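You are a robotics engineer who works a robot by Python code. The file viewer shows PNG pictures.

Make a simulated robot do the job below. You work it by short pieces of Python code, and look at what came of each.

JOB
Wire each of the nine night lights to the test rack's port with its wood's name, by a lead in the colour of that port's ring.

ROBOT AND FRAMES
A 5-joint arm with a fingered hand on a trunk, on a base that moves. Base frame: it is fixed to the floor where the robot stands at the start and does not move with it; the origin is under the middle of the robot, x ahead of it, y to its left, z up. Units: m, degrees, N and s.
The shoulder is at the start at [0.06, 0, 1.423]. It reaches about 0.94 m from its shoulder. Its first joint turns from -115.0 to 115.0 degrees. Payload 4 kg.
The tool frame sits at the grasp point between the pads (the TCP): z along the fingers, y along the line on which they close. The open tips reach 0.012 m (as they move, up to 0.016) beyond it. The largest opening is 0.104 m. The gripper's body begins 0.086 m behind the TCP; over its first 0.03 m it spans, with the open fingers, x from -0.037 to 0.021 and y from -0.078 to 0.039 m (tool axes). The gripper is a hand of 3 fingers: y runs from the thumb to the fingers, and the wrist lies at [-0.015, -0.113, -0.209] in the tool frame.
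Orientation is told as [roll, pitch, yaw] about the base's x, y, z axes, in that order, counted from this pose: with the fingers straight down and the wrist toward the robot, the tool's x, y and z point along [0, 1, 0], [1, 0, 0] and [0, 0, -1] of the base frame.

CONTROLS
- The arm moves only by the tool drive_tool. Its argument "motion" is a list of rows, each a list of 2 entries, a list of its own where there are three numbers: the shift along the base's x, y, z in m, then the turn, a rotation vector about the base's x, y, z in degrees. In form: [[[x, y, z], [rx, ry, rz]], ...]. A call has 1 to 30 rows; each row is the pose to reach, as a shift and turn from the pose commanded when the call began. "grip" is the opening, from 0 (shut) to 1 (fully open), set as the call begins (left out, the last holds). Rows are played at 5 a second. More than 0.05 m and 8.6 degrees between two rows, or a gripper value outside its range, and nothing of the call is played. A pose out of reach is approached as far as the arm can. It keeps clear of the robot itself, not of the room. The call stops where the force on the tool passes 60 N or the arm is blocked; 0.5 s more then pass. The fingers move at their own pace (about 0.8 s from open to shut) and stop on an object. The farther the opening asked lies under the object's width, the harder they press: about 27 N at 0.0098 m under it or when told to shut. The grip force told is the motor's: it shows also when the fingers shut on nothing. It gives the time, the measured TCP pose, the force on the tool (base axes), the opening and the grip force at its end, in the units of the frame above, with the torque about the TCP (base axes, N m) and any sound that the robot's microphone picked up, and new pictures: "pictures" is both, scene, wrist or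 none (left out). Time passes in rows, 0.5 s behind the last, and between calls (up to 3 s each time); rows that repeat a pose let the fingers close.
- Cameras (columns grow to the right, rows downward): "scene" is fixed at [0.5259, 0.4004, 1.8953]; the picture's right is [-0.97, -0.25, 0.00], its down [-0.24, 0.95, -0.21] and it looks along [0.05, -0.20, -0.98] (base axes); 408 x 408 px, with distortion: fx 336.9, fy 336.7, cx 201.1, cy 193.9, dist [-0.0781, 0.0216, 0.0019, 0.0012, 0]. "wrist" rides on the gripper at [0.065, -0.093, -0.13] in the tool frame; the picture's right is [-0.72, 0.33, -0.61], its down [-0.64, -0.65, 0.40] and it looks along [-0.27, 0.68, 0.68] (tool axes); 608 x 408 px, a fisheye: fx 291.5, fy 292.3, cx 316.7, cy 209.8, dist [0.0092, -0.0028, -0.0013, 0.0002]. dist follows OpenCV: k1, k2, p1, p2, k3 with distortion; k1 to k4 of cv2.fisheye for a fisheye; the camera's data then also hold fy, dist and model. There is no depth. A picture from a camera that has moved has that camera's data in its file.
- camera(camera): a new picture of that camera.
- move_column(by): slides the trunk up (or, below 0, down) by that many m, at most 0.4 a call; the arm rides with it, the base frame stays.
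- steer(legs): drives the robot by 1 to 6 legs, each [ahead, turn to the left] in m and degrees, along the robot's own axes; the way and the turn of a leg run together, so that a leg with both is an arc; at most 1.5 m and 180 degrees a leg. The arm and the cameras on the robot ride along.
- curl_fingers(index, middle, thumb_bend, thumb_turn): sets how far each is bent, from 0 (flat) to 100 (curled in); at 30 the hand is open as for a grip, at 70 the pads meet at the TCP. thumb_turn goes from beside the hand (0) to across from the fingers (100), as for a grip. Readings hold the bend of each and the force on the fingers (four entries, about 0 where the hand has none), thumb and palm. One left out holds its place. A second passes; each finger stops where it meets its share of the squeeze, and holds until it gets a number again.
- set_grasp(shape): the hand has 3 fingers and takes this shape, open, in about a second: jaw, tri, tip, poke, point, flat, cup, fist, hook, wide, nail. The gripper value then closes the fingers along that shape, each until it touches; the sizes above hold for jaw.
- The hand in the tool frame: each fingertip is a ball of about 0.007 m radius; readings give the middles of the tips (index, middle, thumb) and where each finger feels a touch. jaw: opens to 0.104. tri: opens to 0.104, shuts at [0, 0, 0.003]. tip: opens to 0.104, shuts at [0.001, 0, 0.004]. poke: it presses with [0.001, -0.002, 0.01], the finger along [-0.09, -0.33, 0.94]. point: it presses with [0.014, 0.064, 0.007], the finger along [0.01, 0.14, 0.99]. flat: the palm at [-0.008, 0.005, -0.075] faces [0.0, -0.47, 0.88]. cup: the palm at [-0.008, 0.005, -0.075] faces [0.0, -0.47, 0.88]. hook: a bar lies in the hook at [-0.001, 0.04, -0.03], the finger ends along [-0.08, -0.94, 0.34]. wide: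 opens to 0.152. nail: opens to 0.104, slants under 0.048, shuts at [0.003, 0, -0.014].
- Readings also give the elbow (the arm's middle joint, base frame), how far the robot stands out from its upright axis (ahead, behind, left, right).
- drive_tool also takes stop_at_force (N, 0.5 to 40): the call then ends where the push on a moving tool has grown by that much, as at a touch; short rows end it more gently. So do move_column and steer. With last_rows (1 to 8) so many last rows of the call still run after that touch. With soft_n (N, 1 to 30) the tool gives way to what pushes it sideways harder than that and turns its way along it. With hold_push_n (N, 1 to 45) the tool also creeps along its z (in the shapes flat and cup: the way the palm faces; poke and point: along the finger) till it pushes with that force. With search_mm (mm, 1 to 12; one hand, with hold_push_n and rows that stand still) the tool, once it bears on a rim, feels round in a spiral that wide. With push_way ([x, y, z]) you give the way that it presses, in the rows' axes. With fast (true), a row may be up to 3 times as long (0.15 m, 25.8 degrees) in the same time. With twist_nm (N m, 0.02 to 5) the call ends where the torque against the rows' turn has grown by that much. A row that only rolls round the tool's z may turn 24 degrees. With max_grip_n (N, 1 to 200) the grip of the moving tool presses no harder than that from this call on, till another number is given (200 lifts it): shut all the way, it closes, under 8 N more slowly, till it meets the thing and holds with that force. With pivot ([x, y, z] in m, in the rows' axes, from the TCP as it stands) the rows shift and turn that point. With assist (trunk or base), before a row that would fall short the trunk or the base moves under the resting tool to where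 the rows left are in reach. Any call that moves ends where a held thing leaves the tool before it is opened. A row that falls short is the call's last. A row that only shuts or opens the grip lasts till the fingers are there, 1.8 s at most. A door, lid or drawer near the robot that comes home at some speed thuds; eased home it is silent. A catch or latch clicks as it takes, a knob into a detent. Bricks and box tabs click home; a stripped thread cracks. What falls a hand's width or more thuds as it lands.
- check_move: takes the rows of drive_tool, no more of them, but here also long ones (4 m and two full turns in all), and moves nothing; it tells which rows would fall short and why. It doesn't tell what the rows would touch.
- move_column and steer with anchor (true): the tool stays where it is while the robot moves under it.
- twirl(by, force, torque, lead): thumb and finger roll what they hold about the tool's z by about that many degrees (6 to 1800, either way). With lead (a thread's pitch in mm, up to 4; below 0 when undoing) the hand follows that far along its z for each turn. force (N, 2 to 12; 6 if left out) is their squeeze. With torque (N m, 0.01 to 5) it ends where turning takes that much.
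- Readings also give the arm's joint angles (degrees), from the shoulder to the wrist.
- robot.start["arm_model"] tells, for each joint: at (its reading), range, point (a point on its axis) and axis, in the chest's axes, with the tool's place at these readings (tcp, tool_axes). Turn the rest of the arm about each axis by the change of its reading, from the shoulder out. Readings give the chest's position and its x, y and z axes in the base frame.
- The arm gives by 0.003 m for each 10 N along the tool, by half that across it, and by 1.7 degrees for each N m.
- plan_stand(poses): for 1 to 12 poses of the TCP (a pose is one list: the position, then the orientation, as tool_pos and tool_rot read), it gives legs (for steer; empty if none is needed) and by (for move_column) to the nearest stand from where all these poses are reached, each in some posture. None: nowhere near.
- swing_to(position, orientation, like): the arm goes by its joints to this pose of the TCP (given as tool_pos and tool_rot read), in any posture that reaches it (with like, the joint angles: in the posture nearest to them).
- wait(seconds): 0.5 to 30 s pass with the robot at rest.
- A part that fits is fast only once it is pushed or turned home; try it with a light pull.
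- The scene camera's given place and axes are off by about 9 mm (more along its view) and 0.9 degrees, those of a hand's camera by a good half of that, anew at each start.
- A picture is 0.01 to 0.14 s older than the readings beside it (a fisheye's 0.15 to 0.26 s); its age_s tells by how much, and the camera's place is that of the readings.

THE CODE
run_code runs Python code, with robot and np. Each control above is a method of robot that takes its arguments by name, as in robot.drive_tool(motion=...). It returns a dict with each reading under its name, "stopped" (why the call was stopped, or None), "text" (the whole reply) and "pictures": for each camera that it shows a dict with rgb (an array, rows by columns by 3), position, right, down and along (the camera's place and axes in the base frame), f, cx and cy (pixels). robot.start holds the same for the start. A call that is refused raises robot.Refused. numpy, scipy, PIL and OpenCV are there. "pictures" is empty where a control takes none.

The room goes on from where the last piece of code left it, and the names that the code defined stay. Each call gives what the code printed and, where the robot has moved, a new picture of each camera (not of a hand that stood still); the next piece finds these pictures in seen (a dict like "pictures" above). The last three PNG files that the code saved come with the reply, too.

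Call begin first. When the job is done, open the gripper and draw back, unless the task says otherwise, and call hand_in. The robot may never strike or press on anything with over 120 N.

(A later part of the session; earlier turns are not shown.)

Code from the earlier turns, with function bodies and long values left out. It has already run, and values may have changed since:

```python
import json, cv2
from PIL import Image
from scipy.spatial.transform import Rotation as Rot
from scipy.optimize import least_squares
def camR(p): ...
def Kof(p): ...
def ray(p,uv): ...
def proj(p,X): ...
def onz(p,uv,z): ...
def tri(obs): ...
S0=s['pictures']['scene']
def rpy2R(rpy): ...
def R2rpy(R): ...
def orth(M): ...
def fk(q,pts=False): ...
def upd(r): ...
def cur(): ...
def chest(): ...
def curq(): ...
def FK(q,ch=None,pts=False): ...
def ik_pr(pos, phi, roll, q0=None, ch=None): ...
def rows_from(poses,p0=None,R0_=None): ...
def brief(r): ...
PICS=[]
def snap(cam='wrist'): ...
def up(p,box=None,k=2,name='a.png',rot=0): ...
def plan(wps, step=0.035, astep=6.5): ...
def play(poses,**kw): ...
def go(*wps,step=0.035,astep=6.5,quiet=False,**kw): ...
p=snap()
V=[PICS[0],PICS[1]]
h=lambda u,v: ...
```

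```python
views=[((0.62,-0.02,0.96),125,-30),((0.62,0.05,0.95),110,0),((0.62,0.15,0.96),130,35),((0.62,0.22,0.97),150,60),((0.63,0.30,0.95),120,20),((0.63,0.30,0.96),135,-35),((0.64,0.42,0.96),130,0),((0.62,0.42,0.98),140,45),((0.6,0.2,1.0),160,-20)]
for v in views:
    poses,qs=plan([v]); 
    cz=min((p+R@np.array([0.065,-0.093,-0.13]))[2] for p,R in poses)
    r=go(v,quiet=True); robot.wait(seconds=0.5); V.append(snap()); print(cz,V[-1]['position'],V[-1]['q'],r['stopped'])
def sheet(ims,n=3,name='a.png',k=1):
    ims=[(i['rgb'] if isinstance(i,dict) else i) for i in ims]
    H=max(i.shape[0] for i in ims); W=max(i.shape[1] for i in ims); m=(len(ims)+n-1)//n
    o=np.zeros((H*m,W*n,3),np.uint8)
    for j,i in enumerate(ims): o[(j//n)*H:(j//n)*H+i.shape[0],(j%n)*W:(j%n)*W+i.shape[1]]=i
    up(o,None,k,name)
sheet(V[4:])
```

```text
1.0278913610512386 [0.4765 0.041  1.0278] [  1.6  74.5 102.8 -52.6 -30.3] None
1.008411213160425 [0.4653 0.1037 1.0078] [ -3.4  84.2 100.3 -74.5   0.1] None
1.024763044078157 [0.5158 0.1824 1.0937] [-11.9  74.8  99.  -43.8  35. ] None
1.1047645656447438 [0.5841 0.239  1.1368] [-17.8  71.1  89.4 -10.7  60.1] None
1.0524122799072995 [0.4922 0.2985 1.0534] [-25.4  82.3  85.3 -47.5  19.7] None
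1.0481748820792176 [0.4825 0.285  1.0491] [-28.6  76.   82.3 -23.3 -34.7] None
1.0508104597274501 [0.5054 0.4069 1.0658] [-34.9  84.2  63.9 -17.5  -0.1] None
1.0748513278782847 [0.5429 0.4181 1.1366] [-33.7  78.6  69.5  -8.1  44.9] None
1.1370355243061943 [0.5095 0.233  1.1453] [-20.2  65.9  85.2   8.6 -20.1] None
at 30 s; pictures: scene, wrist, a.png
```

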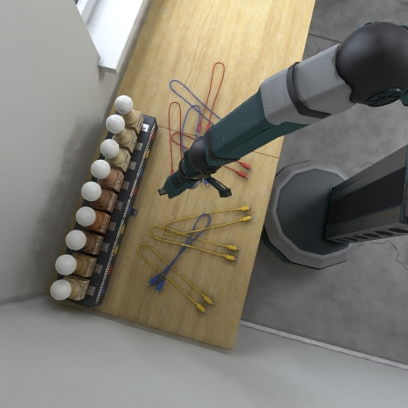

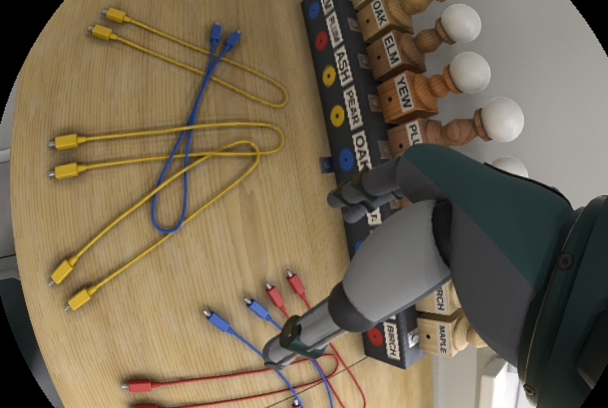

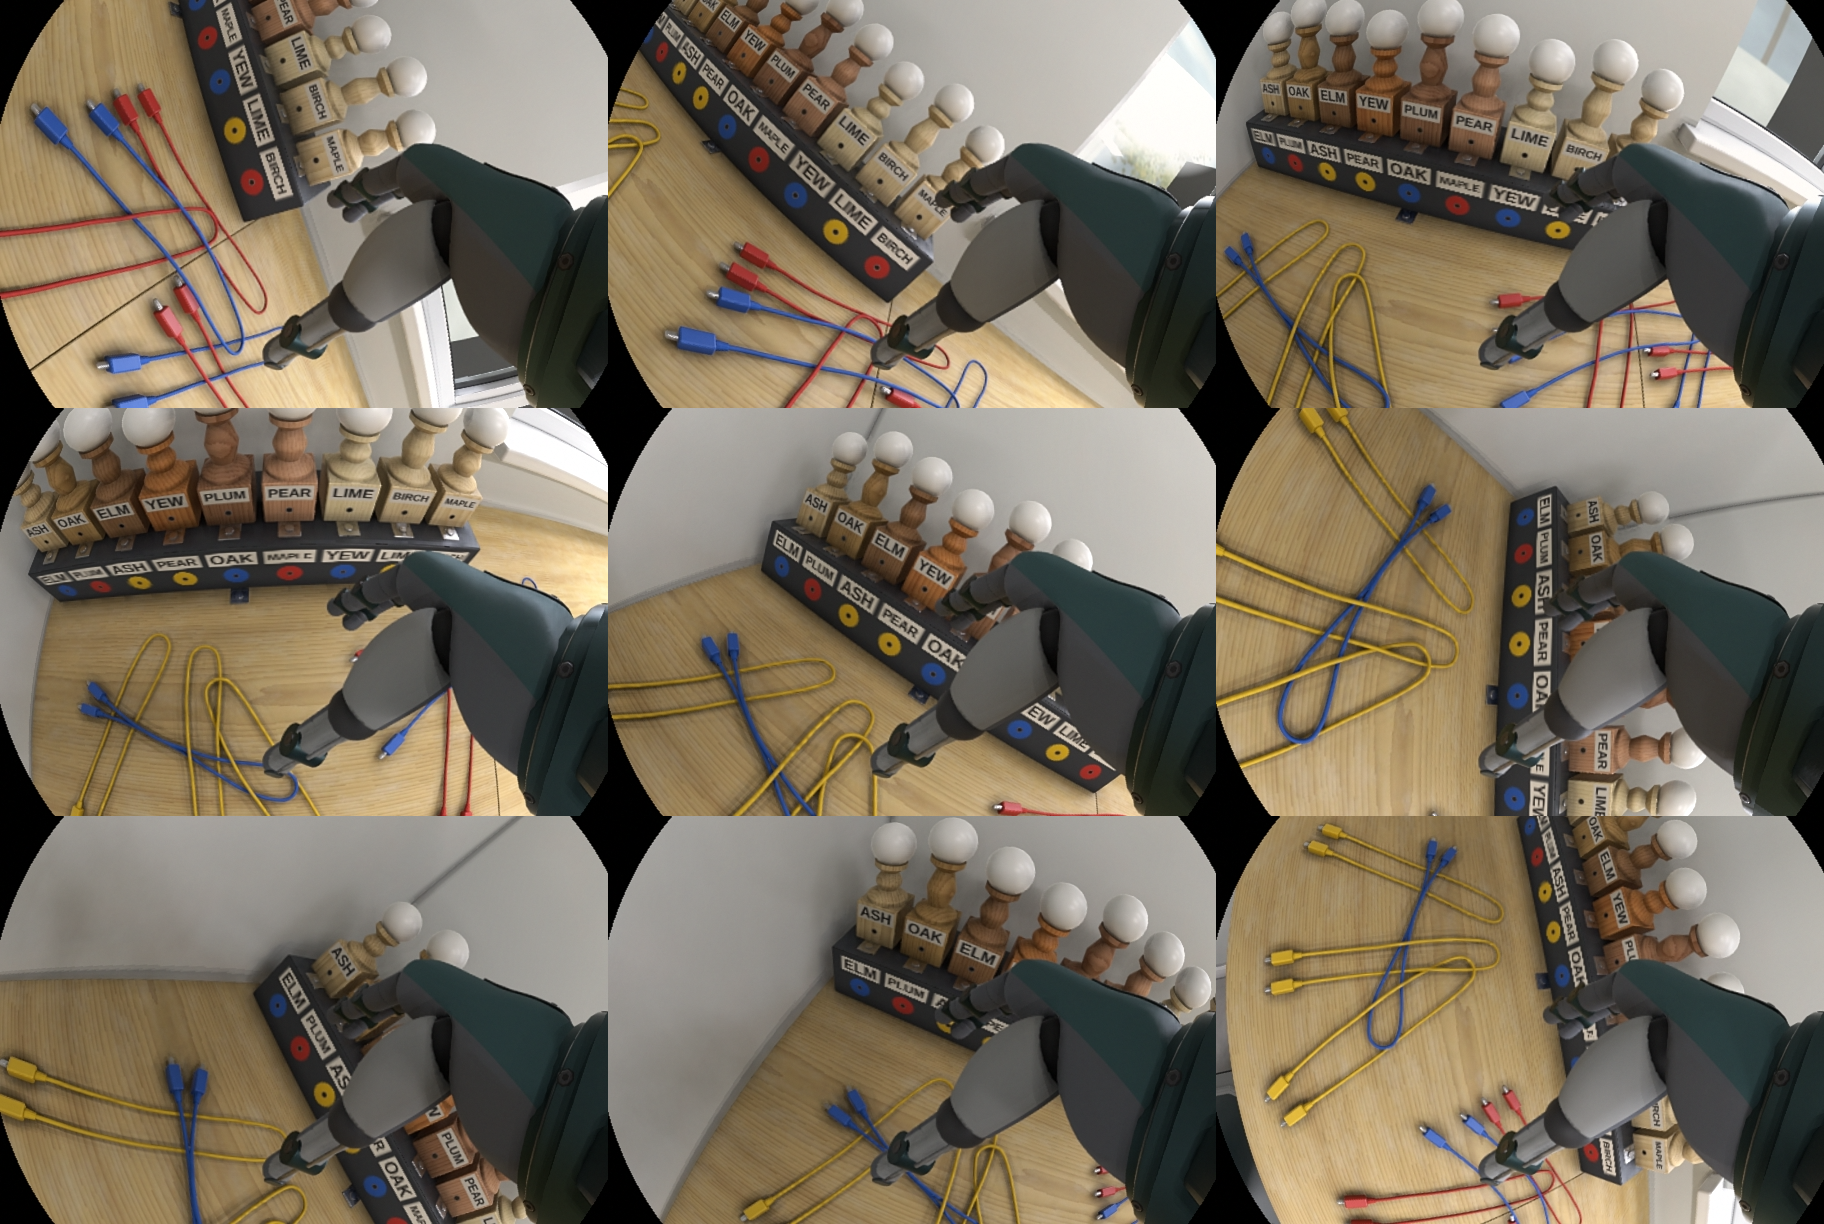

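```python
from scipy import ndimage as ndi
PC='brYYbrbYr'.lower()
PN=['ELM','PLUM','ASH','PEAR','OAK','MAPLE','YEW','LIME','BIRCH']; LN=['ASH','OAK','ELM','YEW','PLUM','PEAR','LIME','BIRCH','MAPLE']
def cmask(rgb,c):
    hsv=cv2.cvtColor(rgb,cv2.COLOR_RGB2HSV).astype(int); H,S,Vv=hsv[...,0],hsv[...,1],hsv[...,2]
    if c=='r': return ((H<6)|(H>170))&(S>110)&(Vv>50)
    if c=='b': return (H>100)&(H<120)&(S>105)&(Vv>50)
    if c=='y': return (H>19)&(H<30)&(S>165)&(Vv>80)
def find_ring(p,uv,c,tol=14):
    m=ndi.binary_fill_holes(cmask(p['rgb'],c)); lab,n=ndi.label(m); best=None
    for i,sl in enumerate(ndi.find_objects(lab)):
        mm=lab[sl]==i+1; A=mm.sum()
        if A<50 or A>3000: continue
        if sl[0].start<2 or sl[1].start<2 or sl[0].stop>406: continue
        yy,xx=np.nonzero(mm); cx,cy=xx.mean()+sl[1].start,yy.mean()+sl[0].start
        C=np.cov(xx,yy); fill=A/(4*np.pi*np.sqrt(max(np.linalg.det(C),1e-9)))
        d=np.hypot(cx-uv[0],cy-uv[1])
        if d<tol and fill>0.975 and (best is None or d<best[0]): best=(d,np.array([cx,cy]),A)
    return best
def find_dark(p,uv,tol=5,sig=1.6,thr=14):
    g=p['rgb'].astype(float).mean(2); u,v=int(round(uv[0])),int(round(uv[1])); W=tol+10
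    if u<W or v<W or u>607-W or v>407-W: return None
    g=g[v-W:v+W+1,u-W:u+W+1]; k=4
    g=cv2.resize(g,None,fx=k,fy=k,interpolation=cv2.INTER_CUBIC)
    d=ndi.gaussian_filter(g,sig*k*2.2)-ndi.gaussian_filter(g,sig*k*0.8)
    yy,xx=np.mgrid[:d.shape[0],:d.shape[1]]; X=(xx+.5)/k-.5+u-W; Y=(yy+.5)/k-.5+v-W
    d2=np.where(np.hypot(X-uv[0],Y-uv[1])<tol,d,-1e9); i=np.unravel_index(d2.argmax(),d.shape)
    if d[i]<thr or np.hypot(X[i]-uv[0],Y[i]-uv[1])>tol-0.5: return None
    return np.array([X[i],Y[i]]),d[i]
# nominal hand-eye
HE_t=np.mean([p['tool'][1].T@(p['position']-p['tool'][0]) for p in V],0); HE_R=orth(np.mean([p['tool'][1].T@camR(p) for p in V],0))
print(HE_t,np.std([p['tool'][1].T@(p['position']-p['tool'][0]) for p in V],0))
def cal(p,x=None):
    x=HEx if x is None else x
    R=camR(p); Rt=R@HE_R.T
    q=dict(p); q['position']=p['position']+Rt@x[:3]; R2=R@Rot.from_rotvec(x[3:6]).as_matrix()
    q['right'],q['down'],q['along']=R2.T; return q
HEx=np.zeros(6)
Ports=np.array([[0.79+0.003*(8-i),0.0145+0.0685*(8-i),0.836-0.001*(8-i)] for i in range(9)])
obs=[]
for j,p in enumerate(V):
    for i in range(9):
        b=find_ring(p,proj(p,Ports[i]),PC[i],11)
        if b: obs.append((j,i,b[1]))
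print(len(obs))
def ba(obs,X0,x0):
    n=len(X0)
    def f(z):
        cs=[cal(p,z[:6]) for p in V]; X=z[6:].reshape(n,3)
        return np.concatenate([proj(cs[j],X[i])-uv for j,i,uv in obs]+[z[:3]/0.01,z[3:6]/0.02])
    r=least_squares(f,np.r_[x0,X0.ravel()],loss='soft_l1',f_scale=0.5,x_scale=0.001)
    res=r.fun[:-6].reshape(-1,2); return r.x[:6],r.x[6:].reshape(n,3),res
HEx,Ports,res=ba(obs,Ports,HEx); print(HEx,np.degrees(HEx[3:])); print(Ports); print(res.std(0),np.abs(res).max())
```

```text
[ 0.0648 -0.093  -0.1302] [0.0009 0.0007 0.0007]
67
[ 0.0008 -0.0058 -0.0037  0.     -0.0168  0.0054] [ 0.0028 -0.965   0.3066]
[[0.7771 0.5471 0.8537]
 [0.7769 0.4834 0.852 ]
 [0.7747 0.4189 0.8522]
 [0.7735 0.3549 0.8514]
 [0.7718 0.2902 0.8514]
 [0.7751 0.2274 0.8464]
 [0.7716 0.1612 0.8482]
 [0.7781 0.0905 0.8422]
 [0.7745 0.0255 0.8421]]
[2.3921 1.5688] 8.19102329210665
at 30 s; pictures: none, as the robot has not moved
```

```python
for j,p in enumerate(V):
    print(j,p['age_s'],p['tool'][1].T@(p['position']-p['tool'][0]),np.degrees(Rot.from_matrix(HE_R.T@p['tool'][1].T@camR(p)).as_rotvec()), FK(p['q'])[0]-p['tool'][0],np.degrees(Rot.from_matrix(FK(p['q'])[1]@p['tool'][1].T).as_rotvec()))
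    print('    ',[(i,tuple(np.round(rr,1).tolist())) for (jj,i,uv),rr in zip(obs,res) if jj==j])
print(robot.camera(camera='wrist')['text'])
```

```text
0 0.257 [ 0.0646 -0.0944 -0.1292] [-0.0273  0.1009  0.1683] [-0.0008 -0.0008  0.0002] [ 0.0967 -0.0456 -0.0765]
     [(0, (-0.2, 0.7)), (1, (-0.1, 0.9)), (2, (0.0, 1.0)), (3, (-0.1, 1.0)), (8, (0.6, 2.3))]
1 0.239 [ 0.0642 -0.0935 -0.1316] [-0.0849 -0.1948 -0.034 ] [-0.0002 -0.      0.0018] [0.012  0.0211 0.1431]
     [(0, (-0.5, 0.6)), (1, (-0.7, 0.7)), (2, (-0.6, 0.5)), (4, (-0.7, 0.1)), (7, (0.6, -0.4)), (8, (-0.1, -0.2))]
2 0.248 [ 0.0655 -0.0933 -0.1298] [-0.0227  0.0733  0.0191] [-0.0003  0.0008  0.0007] [-0.0086 -0.189   0.0242]
     [(1, (-5.7, -2.2)), (2, (-5.8, -2.9)), (3, (-5.8, -3.3)), (4, (-5.6, -4.0)), (5, (-5.4, -4.4)), (6, (-4.5, -4.4)), (7, (-1.0, -3.1)), (8, (-0.1, -2.3))]
3 0.23 [ 0.0652 -0.0921 -0.1297] [-0.0081  0.191   0.133 ] [-0.0006  0.      0.0011] [-0.0821 -0.0693 -0.2165]
     [(5, (-7.4, -0.2)), (6, (-8.2, -1.1)), (7, (-1.9, 0.1)), (8, (-3.3, -0.2))]
4 0.238 [ 0.064  -0.0929 -0.1305] [-0.0583  0.0615  0.1412] [-0.0007 -0.0005  0.0003] [-0.0101  0.0532  0.0258]
     []
5 0.253 [ 0.0652 -0.0932 -0.1296] [-0.0256 -0.0426 -0.1093] [-0.0001  0.0004  0.0006] [0.0012 0.1134 0.0129]
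     [(1, (1.5, -0.2)), (2, (1.4, -0.2)), (3, (0.9, 0.1)), (4, (1.0, 0.1)), (5, (0.1, 1.7)), (6, (0.6, 1.4)), (7, (3.2, 5.3)), (8, (1.8, 4.8))]
6 0.252 [ 0.0664 -0.0932 -0.1298] [-0.0545 -0.0306  0.0083] [ 0.0001 -0.0001  0.0018] [-0.0678 -0.0379  0.0397]
     [(0, (0.8, -0.3)), (1, (1.4, -0.0)), (2, (1.4, 0.0)), (3, (1.6, 0.5)), (4, (1.9, 0.2)), (5, (1.6, 0.3)), (6, (2.3, 0.3)), (7, (5.2, -0.3))]
7 0.233 [ 0.0651 -0.0926 -0.1297] [ 0.1458 -0.05   -0.0608] [-0.0006 -0.001   0.0011] [-0.0206 -0.032  -0.0443]
     [(5, (0.0, -1.0)), (6, (1.0, -0.7))]
8 0.248 [ 0.0635 -0.093  -0.1306] [ 0.0353 -0.2101  0.1204] [-0.0013 -0.0001  0.0003] [0.0239 0.0077 0.2201]
     [(0, (-0.1, -0.4)), (1, (-0.3, -0.0)), (2, (-0.3, 0.0)), (3, (-0.7, -0.1)), (4, (-0.3, -0.1)), (6, (-0.7, 0.1)), (7, (-0.4, 0.2)), (8, (-0.7, 0.7))]
9 0.246 [ 0.0656 -0.092  -0.1307] [ 0.0364 -0.0346 -0.1921] [-0.0008  0.0008  0.0014] [-0.0225 -0.0457  0.0635]
     [(0, (1.3, 0.2)), (1, (0.9, 0.4)), (2, (0.9, 0.4)), (3, (0.6, 0.2)), (4, (0.7, 0.3)), (6, (-0.0, -0.2))]
10 0.228 [ 0.0632 -0.0922 -0.1308] [0.0963 0.2008 0.0444] [-0.0002 -0.0011  0.0014] [ 0.0118  0.0231 -0.0106]
     [(0, (-0.4, -1.0)), (1, (-0.6, -0.7)), (2, (-0.5, -0.4)), (4, (-0.2, 0.1))]
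11 0.243 [ 0.0656 -0.0939 -0.1299] [-0.0167  0.1124 -0.1132] [-0.0005 -0.001   0.0006] [-0.0805 -0.0015 -0.0899]
     [(0, (0.3, 0.1)), (1, (0.2, -0.1))]
12 0.24 [ 0.0642 -0.0932 -0.1311] [-0.0157 -0.1771 -0.1254] [-0.0006  0.0001  0.0009] [-0.0042  0.0285  0.1459]
     [(0, (-0.2, -0.2)), (1, (-0.1, 0.2)), (2, (-0.0, 0.1)), (3, (-0.1, -0.2)), (4, (0.1, -0.2)), (8, (1.3, 0.0))]
taken
at 30 s; pictures: none, as the robot has not moved
```

```python
good=[0]+list(range(4,13))
obs=[o for o in obs if o[0] in good]
HEx,Ports,res=ba(obs,Ports,HEx); print(HEx,np.degrees(HEx[3:])); print(Ports); print(res.std(0),np.abs(res).max())
obs=[]
for j in good:
    p=V[j]
    for i in range(9):
        b=find_ring(p,proj(cal(p),Ports[i]),PC[i],8)
        if b: obs.append((j,i,b[1]))
HEx,Ports,res=ba(obs,Ports,HEx); print(len(obs),HEx,np.degrees(HEx[3:])); print(Ports); print(res.std(0),np.abs(res).max())
for j in good: print(j,[(i,tuple(np.round(rr,1).tolist())) for (jj,i,uv),rr in zip(obs,res) if jj==j])
print(tri([(cal(V[5]),(844-608,152)),(cal(V[7]),(351,508-408)),(cal(V[6]),(1526-1216,156))]))
```

```text
[ 0.0026 -0.0031 -0.0048 -0.0078 -0.0147  0.0061] [-0.4477 -0.843   0.3478]
[[0.7783 0.546  0.8537]
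 [0.777  0.4823 0.8531]
 [0.7751 0.4183 0.8531]
 [0.7735 0.3542 0.8529]
 [0.7717 0.2901 0.8527]
 [0.7706 0.2266 0.8519]
 [0.7687 0.1623 0.8517]
 [0.7665 0.098  0.8522]
 [0.7648 0.0334 0.8519]]
[0.5046 0.3427] 1.457535566867307
58 [ 0.0033 -0.0033 -0.0043 -0.0079 -0.0136  0.0045] [-0.4508 -0.7766  0.2563]
[[0.779  0.547  0.8525]
 [0.7776 0.483  0.852 ]
 [0.7755 0.4188 0.8523]
 [0.774  0.3548 0.852 ]
 [0.7719 0.2905 0.8522]
 [0.7707 0.227  0.8519]
 [0.7686 0.1627 0.8521]
 [0.7662 0.0985 0.8528]
 [0.764  0.0342 0.8529]]
[0.5718 0.3453] 1.5458316228296667
0 [(0, (-0.5, 0.2)), (1, (-0.3, 0.2)), (2, (-0.3, 0.3)), (3, (-0.3, 0.2)), (8, (0.1, 0.1))]
4 [(5, (-1.1, 0.1)), (6, (-1.2, 0.3)), (7, (-0.8, 0.2)), (8, (-0.7, 0.4))]
5 [(1, (0.2, -0.3)), (2, (0.2, -0.4)), (3, (-0.1, -0.1)), (4, (-0.1, -0.3)), (5, (-0.3, -0.6)), (6, (-0.3, -0.6)), (7, (-0.1, -0.7)), (8, (0.2, -0.5))]
6 [(0, (0.4, -0.1)), (1, (0.6, -0.0)), (2, (0.6, -0.0)), (3, (0.9, 0.3)), (4, (1.0, 0.1)), (5, (0.8, -0.2)), (6, (1.0, 0.0)), (7, (1.5, -0.1))]
7 [(0, (-0.3, 0.2)), (1, (-0.2, 0.1)), (2, (-0.1, 0.2)), (3, (-0.1, 0.1)), (4, (0.2, 0.1)), (5, (0.1, -0.1)), (6, (0.4, 0.1))]
8 [(0, (-0.2, 0.1)), (1, (-0.5, 0.2)), (2, (-0.5, 0.2)), (3, (-0.8, -0.1)), (4, (-0.7, -0.1)), (6, (-0.6, -0.3)), (7, (-0.1, -0.1)), (8, (0.3, -0.0))]
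9 [(0, (0.8, 0.8)), (1, (0.7, 0.8)), (2, (0.8, 0.9)), (3, (0.7, 0.7)), (4, (0.7, 0.6)), (6, (0.8, 0.1))]
10 [(0, (-0.5, -0.1)), (1, (-0.6, -0.0)), (2, (-0.6, 0.0)), (4, (-0.5, 0.1))]
11 [(0, (0.4, -0.0)), (1, (0.2, -0.1))]
12 [(0, (0.1, -0.5)), (1, (-0.0, -0.3)), (2, (0.1, -0.2)), (3, (0.1, -0.4)), (4, (0.1, -0.5)), (8, (-0.1, -0.6))]
(array([0.8115, 0.1567, 0.9168]), [array([-2.3, -0.8]), array([-0.1, -0.7]), array([2.5, 0.2])])
at 30 s; pictures: none, as the robot has not moved
```

```python
Lamps=Ports+np.array([0.040,-0.001,0.067])
ims=[]
for j in (5,6,7,8):
    p=cal(V[j]); im=cv2.resize(p['rgb'],None,fx=2,fy=2,interpolation=cv2.INTER_CUBIC)
    for X in list(Ports)+list(Lamps):
        u=proj(p,X)*2+0.5; cv2.circle(im,(int(u[0]),int(u[1])),2,(0,255,0),-1)
    ims.append(im[:480,:1050])
sheet(ims,2)
```

```text
at 30 s; pictures: none, as the robot has not moved
```

View /workdir/runs/start0/a.png

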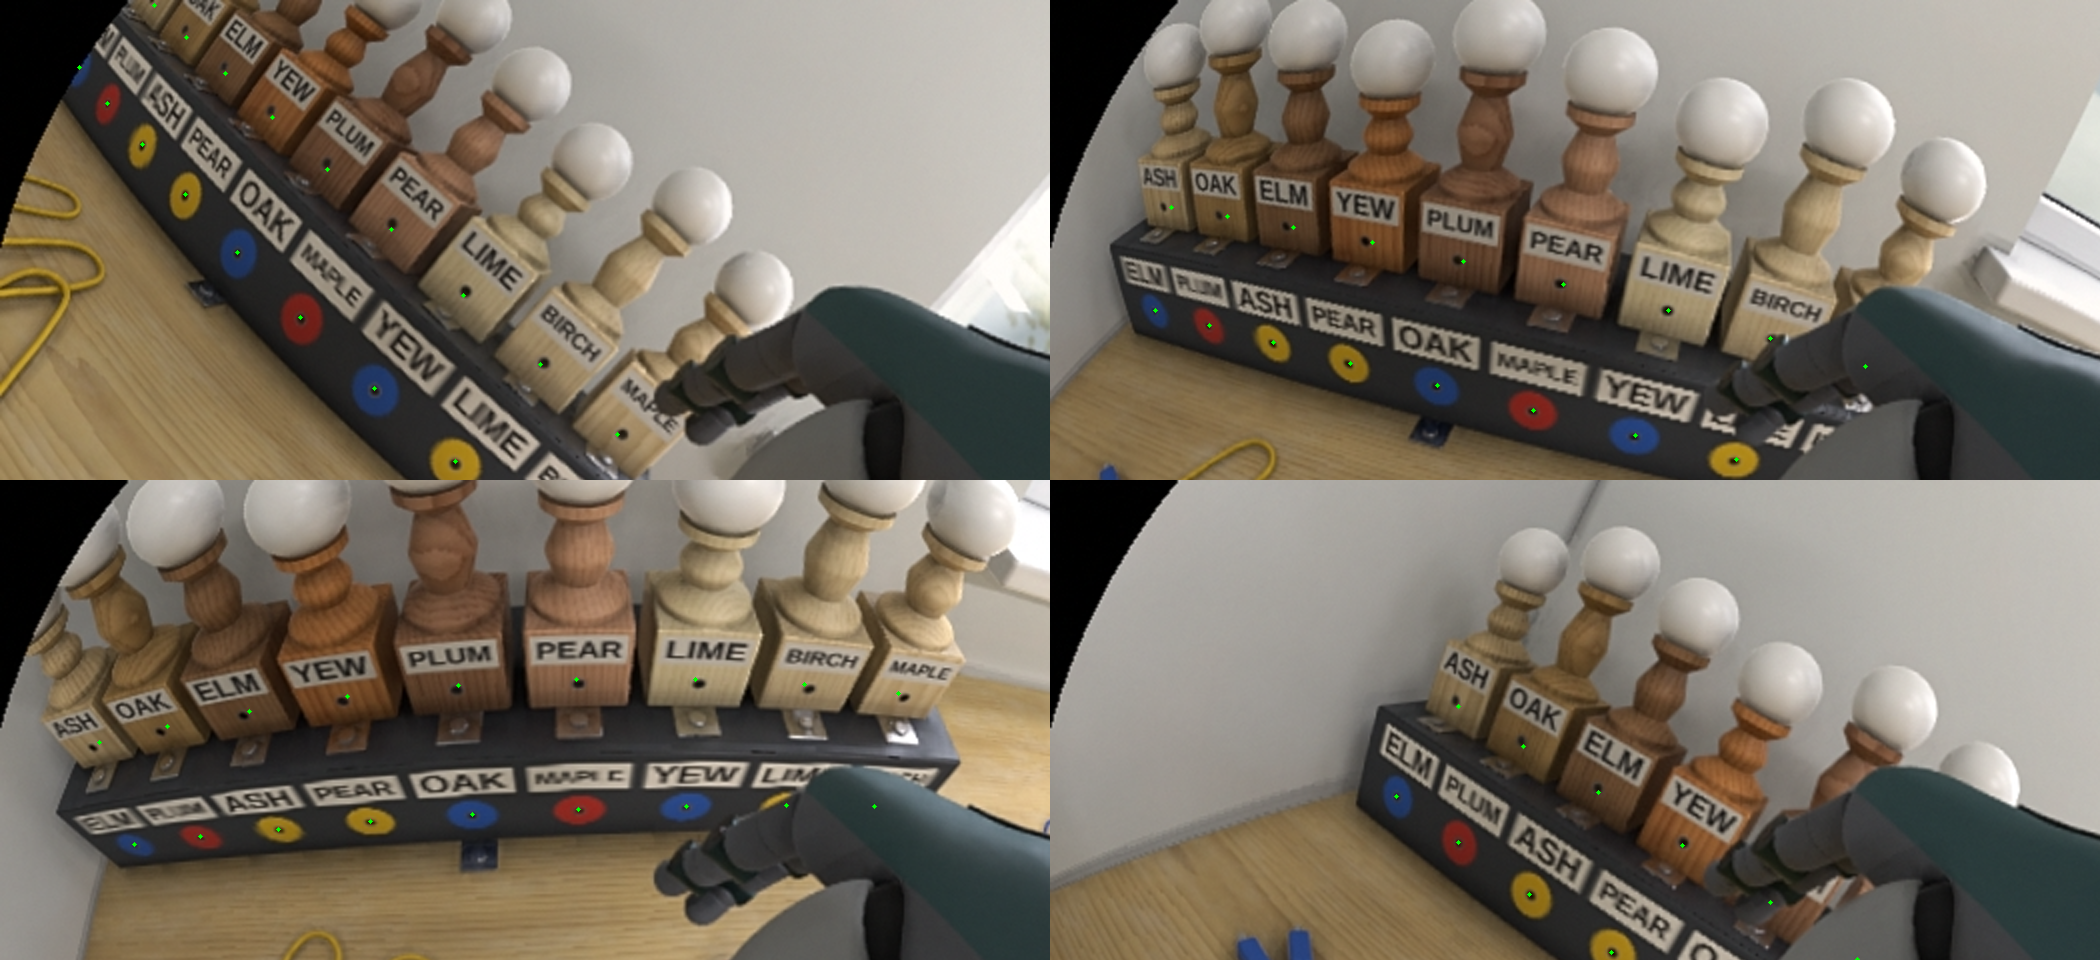

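```python
def shift(p,d):
    q=dict(p); q['position']=p['position']+d[:3]; R2=Rot.from_rotvec(d[3:6]).as_matrix()@camR(p); q['right'],q['down'],q['along']=R2.T; return q
obs=[o for o in obs if o[1]<9]
for j in good:
    p=cal(V[j])
    for i in range(9):
        uv=proj(p,Lamps[i]); b=find_dark(p,uv,5,1.5,12)
        if b is not None and not HANDMASK(uv) if 'HANDMASK' in globals() else b is not None: obs.append((j,9+i,b[0]))
hm=np.zeros((408,608),np.uint8); cv2.fillPoly(hm,[np.array([(320,195),(360,160),(410,135),(500,150),(608,185),(608,408),(500,408),(440,300),(330,365),(258,375),(258,340),(335,275),(355,230)])],1)
obs=[o for o in obs if not hm[int(o[2][1]),int(o[2][0])]]
def ba2(obs,X0,x0,views):
    n=len(X0); m=len(views); ix={j:k for k,j in enumerate(views)}
    byv={j:([i for jj,i,uv in obs if jj==j],np.array([uv for jj,i,uv in obs if jj==j])) for j in views}
    def f(z):
        X=z[6:6+3*n].reshape(n,3); D=z[6+3*n:].reshape(m,6)
        o=[(proj(shift(cal(V[j],z[:6]),D[ix[j]]),X[byv[j][0]])-byv[j][1]).ravel()/0.2 for j in views]
        return np.concatenate(o+[z[:3]/0.004,z[3:6]/0.01,(D[:,:3]/0.0006).ravel(),(D[:,3:]/0.0018).ravel()])
    r=least_squares(f,np.r_[x0,X0.ravel(),np.zeros(6*m)],loss='soft_l1',f_scale=2,x_scale=0.001)
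    cov=np.linalg.inv(r.jac.T@r.jac)
    return r.x[:6],r.x[6:6+3*n].reshape(n,3),r.fun[:2*len(obs)].reshape(-1,2)*0.2,r.x[6+3*n:].reshape(m,6),np.sqrt(np.diag(cov))
HEx,X,res,D,sd=ba2(obs,np.r_[Ports,Lamps],HEx,good)
print(len(obs),HEx,np.degrees(HEx[3:]),sd[:12]); print(X); print(res.std(0),np.abs(res).max()); print(D[:,:3].std(0),np.degrees(D[:,3:].std(0)))
Ports,Lamps=X[:9],X[9:]
VC={j:shift(cal(V[j]),D[k]) for k,j in enumerate(good)}
print(np.linalg.norm(np.diff(Ports,axis=0),axis=1),np.linalg.norm(np.diff(Lamps,axis=0),axis=1))
up(V[4],(10,70,210,170),6,'a.png'); up(V[5],(40,220,240,370),6,'b.png')
```

```text
103 [ 0.0031 -0.0035 -0.0038 -0.007  -0.0135  0.0033] [-0.4012 -0.7734  0.1867] [0.0006 0.0007 0.001  0.0016 0.0015 0.0017 0.0012 0.0012 0.0014 0.0012 0.001  0.0013]
[[0.7791 0.5473 0.8517]
 [0.7773 0.483  0.8517]
 [0.7755 0.419  0.8519]
 [0.7737 0.3547 0.852 ]
 [0.7719 0.2906 0.8519]
 [0.7708 0.2268 0.8515]
 [0.769  0.1625 0.8516]
 [0.7673 0.0986 0.8516]
 [0.7652 0.0343 0.8515]
 [0.8112 0.5463 0.924 ]
 [0.8097 0.4821 0.9239]
 [0.8077 0.4178 0.9241]
 [0.8057 0.3538 0.9242]
 [0.8045 0.2899 0.9238]
 [0.8028 0.2257 0.924 ]
 [0.8007 0.1616 0.9241]
 [0.7993 0.0977 0.924 ]
 [0.7979 0.0334 0.9238]]
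[0.0666 0.068 ] 0.19549631059501849
[0.0004 0.0004 0.0004] [0.0409 0.0459 0.0427]
[0.0643 0.064  0.0644 0.0641 0.0639 0.0643 0.064  0.0643] [0.0643 0.0643 0.0641 0.0639 0.0642 0.0641 0.064  0.0643]
at 30 s; pictures: a.png, b.png
```

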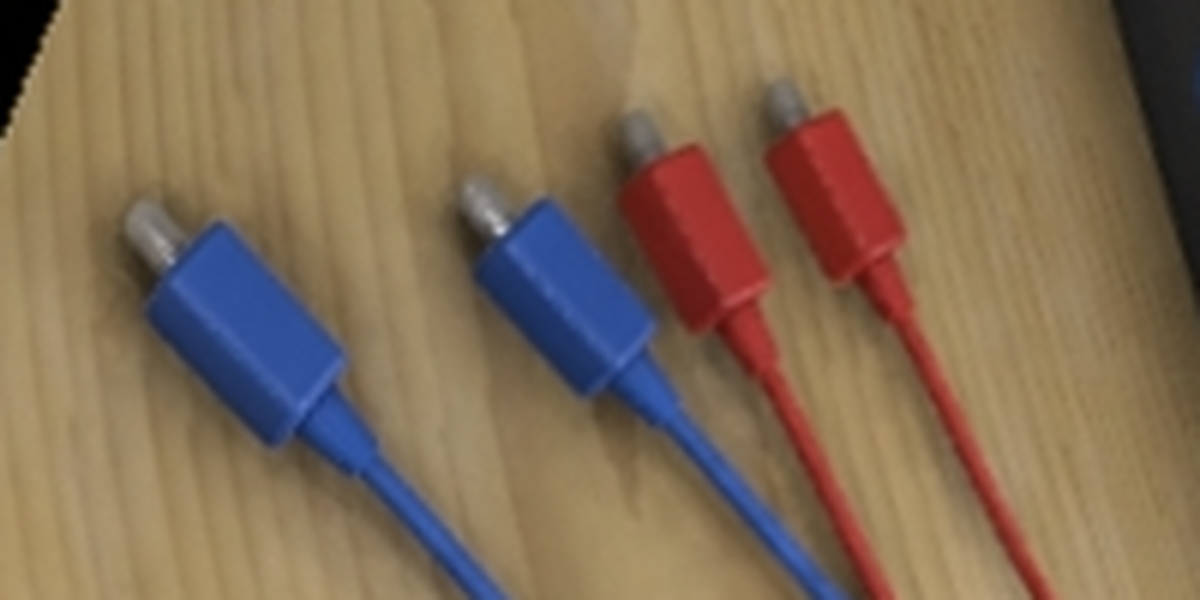

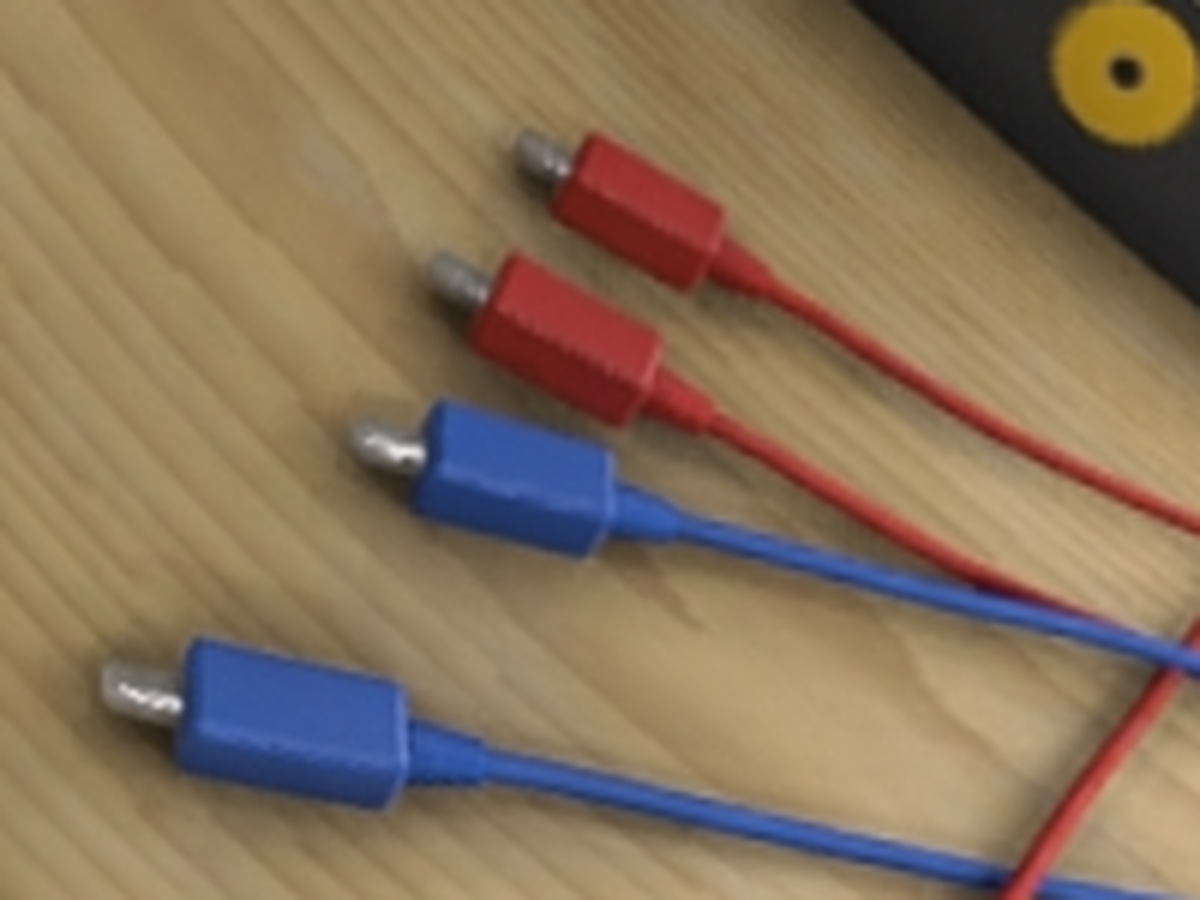

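```python
A=lambda u,v:(10+(u+.5)/6-.5,70+(v+.5)/6-.5); B=lambda u,v:(40+(u+.5)/6-.5,220+(v+.5)/6-.5)
pts={}
for n,a,b in [('tip',(137,207),(103,682)),('top far front',(222,223),(197,638)),('top far rear',(345,360),(405,685)),('bot near front',(148,315),(178,768)),('bot near rear',(274,447),(387,808)),('relief end',(366,462),(487,763)),
   ('r tip',(780,85),(520,143)),('r top far front',(836,110),(592,134)),('r top far rear',(905,235),(725,208)),('r bot near front',(765,160),(552,212)),('r bot near rear',(838,284),(688,290)),('r relief',(903,315),(770,288))]:
    X,e=tri([(VC[4],A(*a)),(VC[5],B(*b))]); pts[n]=X; print(n,X,e)
print('corner',tri([(VC[4],(245,222)),(VC[5],(889-608,301))]))
for j in (4,5): print(VC[j]['position'])
```

```text
tip [0.5498 0.1481 0.8276] [array([-0.5,  0.4]), array([ 0.3, -0.7])]
top far front [0.5605 0.1435 0.8304] [array([-0.1,  0.1]), array([ 0.1, -0.1])]
top far rear [0.574  0.1234 0.8316] [array([ 0.1, -0.1]), array([-0. ,  0.1])]
bot near front [0.5523 0.1377 0.8198] [array([-0.4,  0.3]), array([ 0.2, -0.5])]
bot near rear [0.5657 0.1175 0.8218] [array([-0.3,  0.2]), array([ 0.1, -0.4])]
relief end [0.5754 0.1113 0.8281] [array([-0.,  0.]), array([ 0., -0.])]
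r tip [0.6656 0.1655 0.8248] [array([-0.4,  0.3]), array([ 0.2, -0.5])]
r top far front [0.6705 0.1576 0.8316] [array([-0.1,  0.1]), array([ 0. , -0.1])]
r top far rear [0.6793 0.1352 0.8313] [array([ 0.1, -0.1]), array([-0. ,  0.1])]
r bot near front [0.6645 0.1552 0.8191] [array([ 0.1, -0.1]), array([-0.1,  0.2])]
r bot near rear [0.6725 0.1319 0.8196] [array([-0.1,  0.1]), array([ 0.1, -0.2])]
r relief [0.676  0.122  0.8284] [array([-0.3,  0.2]), array([ 0.1, -0.4])]
corner (array([ 0.7669, -0.0095,  0.8223]), [array([ 0.4, -0.4]), array([-0.2,  0.6])])
[0.4709 0.0436 1.0286]
[0.4604 0.107  1.0091]
at 30 s; pictures: none, as the robot has not moved
```

```python
go(((0.55,0.10,1.02),143,0),quiet=True)
def hold(n=3,**kw): return upd(robot.drive_tool(motion=[[[0,0,0],[0,0,0]]]*n,**kw))
ims=[]
for sh in ('jaw','tri','tip','nail'):
    r=upd(robot.set_grasp(shape=sh)); print(sh,r['bend'],r['fingertips'],r['width'])
    for g in (0.45,0.3,0.2,0.11,0.0):
        r=hold(3,grip=g); print('  ',g,r['bend'],r['fingertips'],r['width'],r['grip_force'])
        if g in(0.3,0.11): robot.wait(seconds=0.5); ims.append(snap()['rgb'][110:400,220:520])
    hold(2,grip=1)
sheet(ims,4,k=1.3)
```

```text
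jaw [30.0, 30.0, 30.0, 97.0] [[0.0055, 0.0577, 0.0021], [-0.0115, 0.0587, 0.0041], [-0.0001, -0.0593, 0.0019]] 0.1039
   0.45 [52.0, 52.0, 52.0, 100.0] [[0.0059, 0.0301, 0.0043], [-0.0106, 0.0312, 0.0035], [0.0, -0.031, 0.0028]] 0.046 0.1
   0.3 [58.0, 58.0, 58.0, 100.0] [[0.0061, 0.0214, 0.0043], [-0.0105, 0.0233, 0.0039], [-0.0006, -0.0245, 0.0033]] 0.0303 0.0
   0.2 [62.0, 62.0, 62.0, 100.0] [[0.0056, 0.0161, 0.0034], [-0.0112, 0.018, 0.0043], [-0.0006, -0.0185, 0.0028]] 0.0211 0.0
   0.11 [66.0, 66.0, 66.0, 100.0] [[0.0064, 0.0134, 0.0046], [-0.0106, 0.0134, 0.0043], [0.0004, -0.0131, 0.003]] 0.0101 0.1
   0.0 [71.0, 72.0, 73.0, 100.0] [[0.0061, 0.0037, 0.0034], [-0.0069, -0.0002, 0.0023], [0.0012, -0.0036, 0.0021]] 0.0001 27.2
tri [30.0, 30.0, 34.0, 97.0] [[0.0085, 0.0588, 0.0024], [-0.0081, 0.0583, 0.0041], [-0.0004, -0.0591, 0.0014]] 0.097
   0.45 [52.0, 52.0, 53.0, 100.0] [[0.0092, 0.0297, 0.0038], [-0.0087, 0.0301, 0.0045], [-0.0001, -0.0321, 0.0029]] 0.0458 0.2
   0.3 [58.0, 58.0, 59.0, 100.0] [[0.0093, 0.0218, 0.0047], [-0.0083, 0.0225, 0.0042], [0.0003, -0.0234, 0.003]] 0.0304 0.1
   0.2 [62.0, 62.0, 62.0, 100.0] [[0.0079, 0.0172, 0.0032], [-0.0095, 0.0167, 0.0036], [-0.0005, -0.0184, 0.0034]] 0.0206 0.0
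   0.11 [66.0, 67.0, 66.0, 100.0] [[0.0085, 0.0123, 0.0048], [-0.0078, 0.0122, 0.0035], [-0.0002, -0.0106, 0.0017]] 0.0108 0.0
   0.0 [71.0, 72.0, 74.0, 100.0] [[0.0084, 0.0019, 0.004], [-0.0093, 0.0, 0.0018], [0.0004, -0.0001, 0.0009]] 0.0 26.9
tip [31.0, 90.0, 33.0, 97.0] [[0.0002, 0.057, 0.0026], [-0.0095, -0.0042, -0.0435], [0.0003, -0.0588, 0.002]] 0.0958
   0.45 [52.0, 93.0, 53.0, 100.0] [[0.0003, 0.0295, 0.0041], [-0.0091, -0.0037, -0.0482], [-0.0001, -0.0315, 0.0031]] 0.0461 0.0
   0.3 [57.0, 93.0, 59.0, 100.0] [[0.0004, 0.0227, 0.0042], [-0.0091, -0.0037, -0.0482], [-0.0001, -0.0229, 0.0026]] 0.0295 0.1
   0.2 [62.0, 93.0, 63.0, 100.0] [[-0.0008, 0.0175, 0.0047], [-0.0091, -0.0037, -0.0482], [0.0003, -0.0182, 0.0034]] 0.0204 0.2
   0.11 [65.0, 93.0, 66.0, 100.0] [[0.0008, 0.0134, 0.0039], [-0.0091, -0.0037, -0.0482], [0.0004, -0.0123, 0.0026]] 0.0107 0.1
   0.0 [70.0, 95.0, 70.0, 100.0] [[0.0021, 0.0037, 0.0042], [-0.009, -0.0039, -0.0501], [-0.0013, -0.0056, 0.0031]] 0.0002 27.5
nail [30.0, 93.0, 33.0, 97.0] [[0.0005, 0.0574, 0.002], [-0.0085, -0.0047, -0.0469], [0.0014, -0.0592, 0.0021]] 0.0993
   0.45 [61.0, 93.0, 40.0, 100.0] [[0.0012, 0.0309, -0.0137], [-0.0086, -0.0029, -0.0471], [0.0016, -0.031, -0.0143]] 0.0463 0.1
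   0.3 [70.0, 93.0, 50.0, 100.0] [[0.0023, 0.0235, -0.0139], [-0.009, -0.0038, -0.0467], [0.0024, -0.0243, -0.0149]] 0.0314 0.1
   0.2 [72.0, 93.0, 50.0, 100.0] [[0.003, 0.0182, -0.0139], [-0.0097, -0.0037, -0.0468], [0.0013, -0.0185, -0.0145]] 0.0204 0.1
   0.11 [74.0, 93.0, 50.0, 100.0] [[0.0037, 0.0134, -0.0136], [-0.0097, -0.0037, -0.0468], [0.003, -0.0124, -0.0153]] 0.0115 0.0
   0.0 [77.0, 96.0, 99.0, 100.0] [[0.0043, 0.0031, -0.0143], [-0.0088, -0.0034, -0.0506], [0.0008, -0.0055, -0.0155]] 0.0 27.6
at 90 s; pictures: scene, wrist, a.png
```

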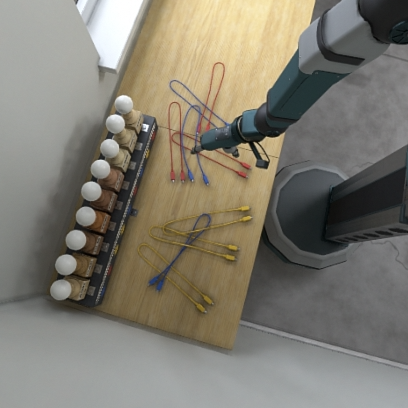

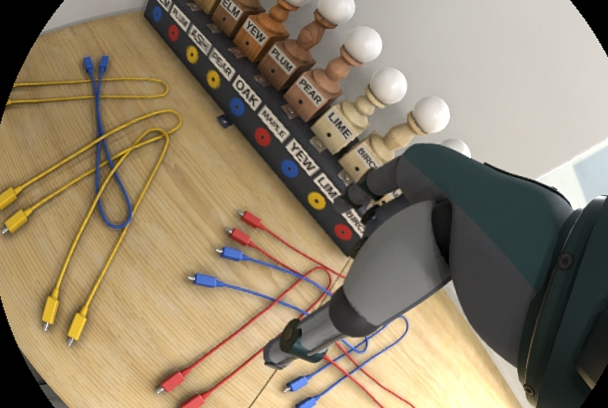

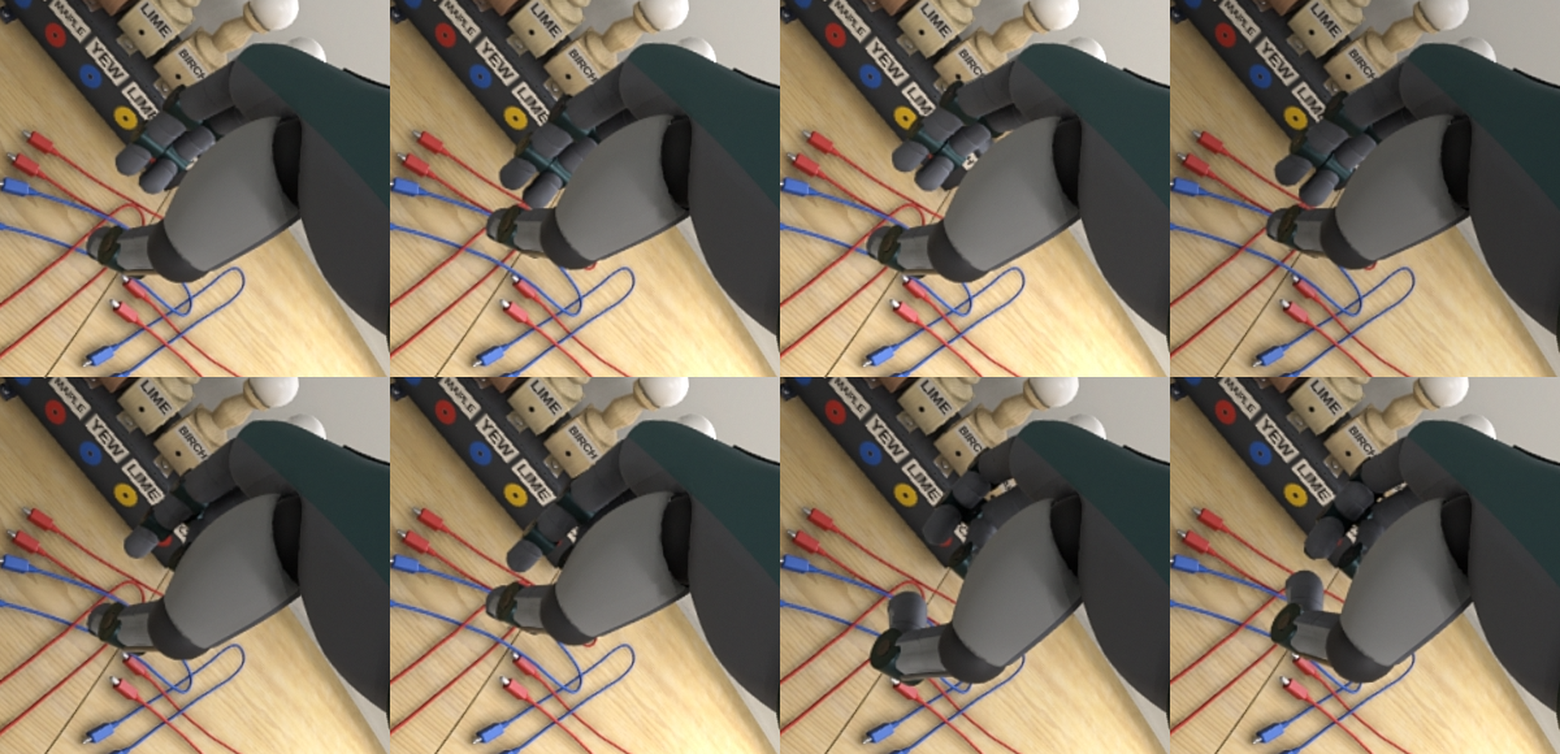

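```python
upd(robot.set_grasp(shape='tip'))
def alpha(rgb,c):
    f=rgb.astype(float)+4; r,g,b=f[...,0],f[...,1],f[...,2]; s=r+g+b
    if c=='b': a=((b-r)/s-0.0)/0.22+0.25
    if c=='r': a=((r-g)/s-0.13)/0.20
    if c=='y': a=((np.minimum(r,g*1.15)-b)/s-0.26)/0.11
    return np.clip(a,0,1)
DIM=dict(L=0.024,W=0.011,H=0.011,B=0.0095,rb=0.00275,RL=0.012,r1=0.0035,r2=0.0023,rc=0.0016)
ang8=np.arange(12)*np.pi/6
def parts(D=None):
    D=D or DIM; L,W,H=D['L']/2,D['W']/2,D['H']/2; e=0.0005
    box=np.array([[sx*(L-e*(k!=0)),sy*(W-e*(k!=1)),sz*(H-e*(k!=2))] for sx in(-1,1) for sy in(-1,1) for sz in(-1,1) for k in range(3)])
    ring=lambda x,r:np.c_[np.full(12,x),r*np.cos(ang8),r*np.sin(ang8)]
    rel=np.r_[ring(-L,D['r1']),ring(-L-D['RL'],D['r2'])]
    cab=np.r_[ring(-L-D['RL'],D['rc']),ring(-L-D['RL']-0.004,D['rc'])]
    bar=np.r_[ring(L,D['rb']),ring(L+D['B']-0.0012,D['rb']),ring(L+D['B'],D['rb']-0.001)]
    return box,rel,cab,bar
def hull(uv): return uv[cv2.convexHull((uv*100).astype(np.float32),returnPoints=False)[:,0]]
def sdf(poly,G):
    e=np.roll(poly,-1,0)-poly; l=np.linalg.norm(e,axis=1); k=l>1e-3; n=np.c_[e[k,1],-e[k,0]]/l[k,None]; P=poly[k]
    if ((poly.mean(0)-P)*n).sum(1).mean()>0: n=-n
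    return (G@n.T-(P*n).sum(1)).max(1)
def rend(p,c,R,G,PT=None,soft=0.55):
    PT=PT or parts(); d=np.min([sdf(hull(proj(p,c+X@R.T)),G) for X in PT[:3]],0)
    return 1/(1+np.exp(np.clip(d/soft,-30,30)))
def window(p,c,R,m=5):
    PT=parts(); uv=proj(p,c+np.r_[PT[0],PT[1]]@R.T); lo=np.maximum(np.floor(uv.min(0)-m),0).astype(int); hi=np.minimum(np.ceil(uv.max(0)+m),[p['rgb'].shape[1]-1,p['rgb'].shape[0]-1]).astype(int)
    xx,yy=np.meshgrid(np.arange(lo[0],hi[0]+1),np.arange(lo[1],hi[1]+1)); G=np.c_[xx.ravel(),yy.ravel()]
    if len(G)==0: return G
    return G[sdf(hull(uv),G)<m]
Rz=lambda a:Rot.from_euler('z',a,degrees=True).as_matrix()
def overlay(p,plugs,box=None,k=5,half=45,pts=()):
    if box is None:
        u=proj(p,plugs[0][0]); box=(int(u[0])-half,int(u[1])-half,int(u[0])+half,int(u[1])+half)
    im=np.array(Image.fromarray(p['rgb']).crop(box).resize((int((box[2]-box[0])*k),int((box[3]-box[1])*k)),Image.BICUBIC))
    T=lambda uv:(((uv-box[:2])+.5)*k-.5)
    for c,R in plugs:
        for i in (0,1,3): cv2.polylines(im,[(T(hull(proj(p,c+parts()[i]@R.T)))*8).astype(np.int32)],True,(0,255,0),1,cv2.LINE_AA,3)
    for X in pts:
        u=T(proj(p,X)); cv2.drawMarker(im,(int(round(u[0])),int(round(u[1]))),(255,0,255),cv2.MARKER_CROSS,9,1)
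    return im
c0=np.array([0.563,0.1305,0.8265]); y0=124
vs=[VC[4],VC[5],VC[12],VC[6]]
Gs=[window(p,c0,Rz(y0)) for p in vs]; As=[alpha(p['rgb'],'b')[G[:,1],G[:,0]] for p,G in zip(vs,Gs)]
keys=['L','W','H','RL','r1','r2']
def f(z):
    D=dict(DIM); D.update(zip(keys,z[4:])); PT=parts(D)
    return np.concatenate([rend(p,z[:3],Rz(z[3]*1000),G,PT)-a for p,G,a in zip(vs[:3],Gs,As)])
r=least_squares(f,np.r_[c0,y0/1000,[DIM[k] for k in keys]],x_scale=0.001,diff_step=None,loss='soft_l1',f_scale=0.3); print(r.x*1000,np.sqrt(np.mean(r.fun**2)))
D2=dict(DIM); D2.update(zip(keys,r.x[4:])); DIMfit=D2
sheet([overlay(p,[(r.x[:3],Rz(r.x[3]*1000))],half=36) for p in vs],4)
sheet([np.dstack([(alpha(V[12]['rgb'],c)*255).astype(np.uint8) for c in 'ryb']),np.dstack([(alpha(V[3]['rgb'],c)*255).astype(np.uint8) for c in 'ryb'])],2,'b.png')
```

```text
[563.2927 130.7276 825.4578 125.5718  25.3685  11.9721  10.0095  16.603    4.454    1.5652] 0.1086110548059597
at 93 s; pictures: scene, wrist, a.png, b.png
```

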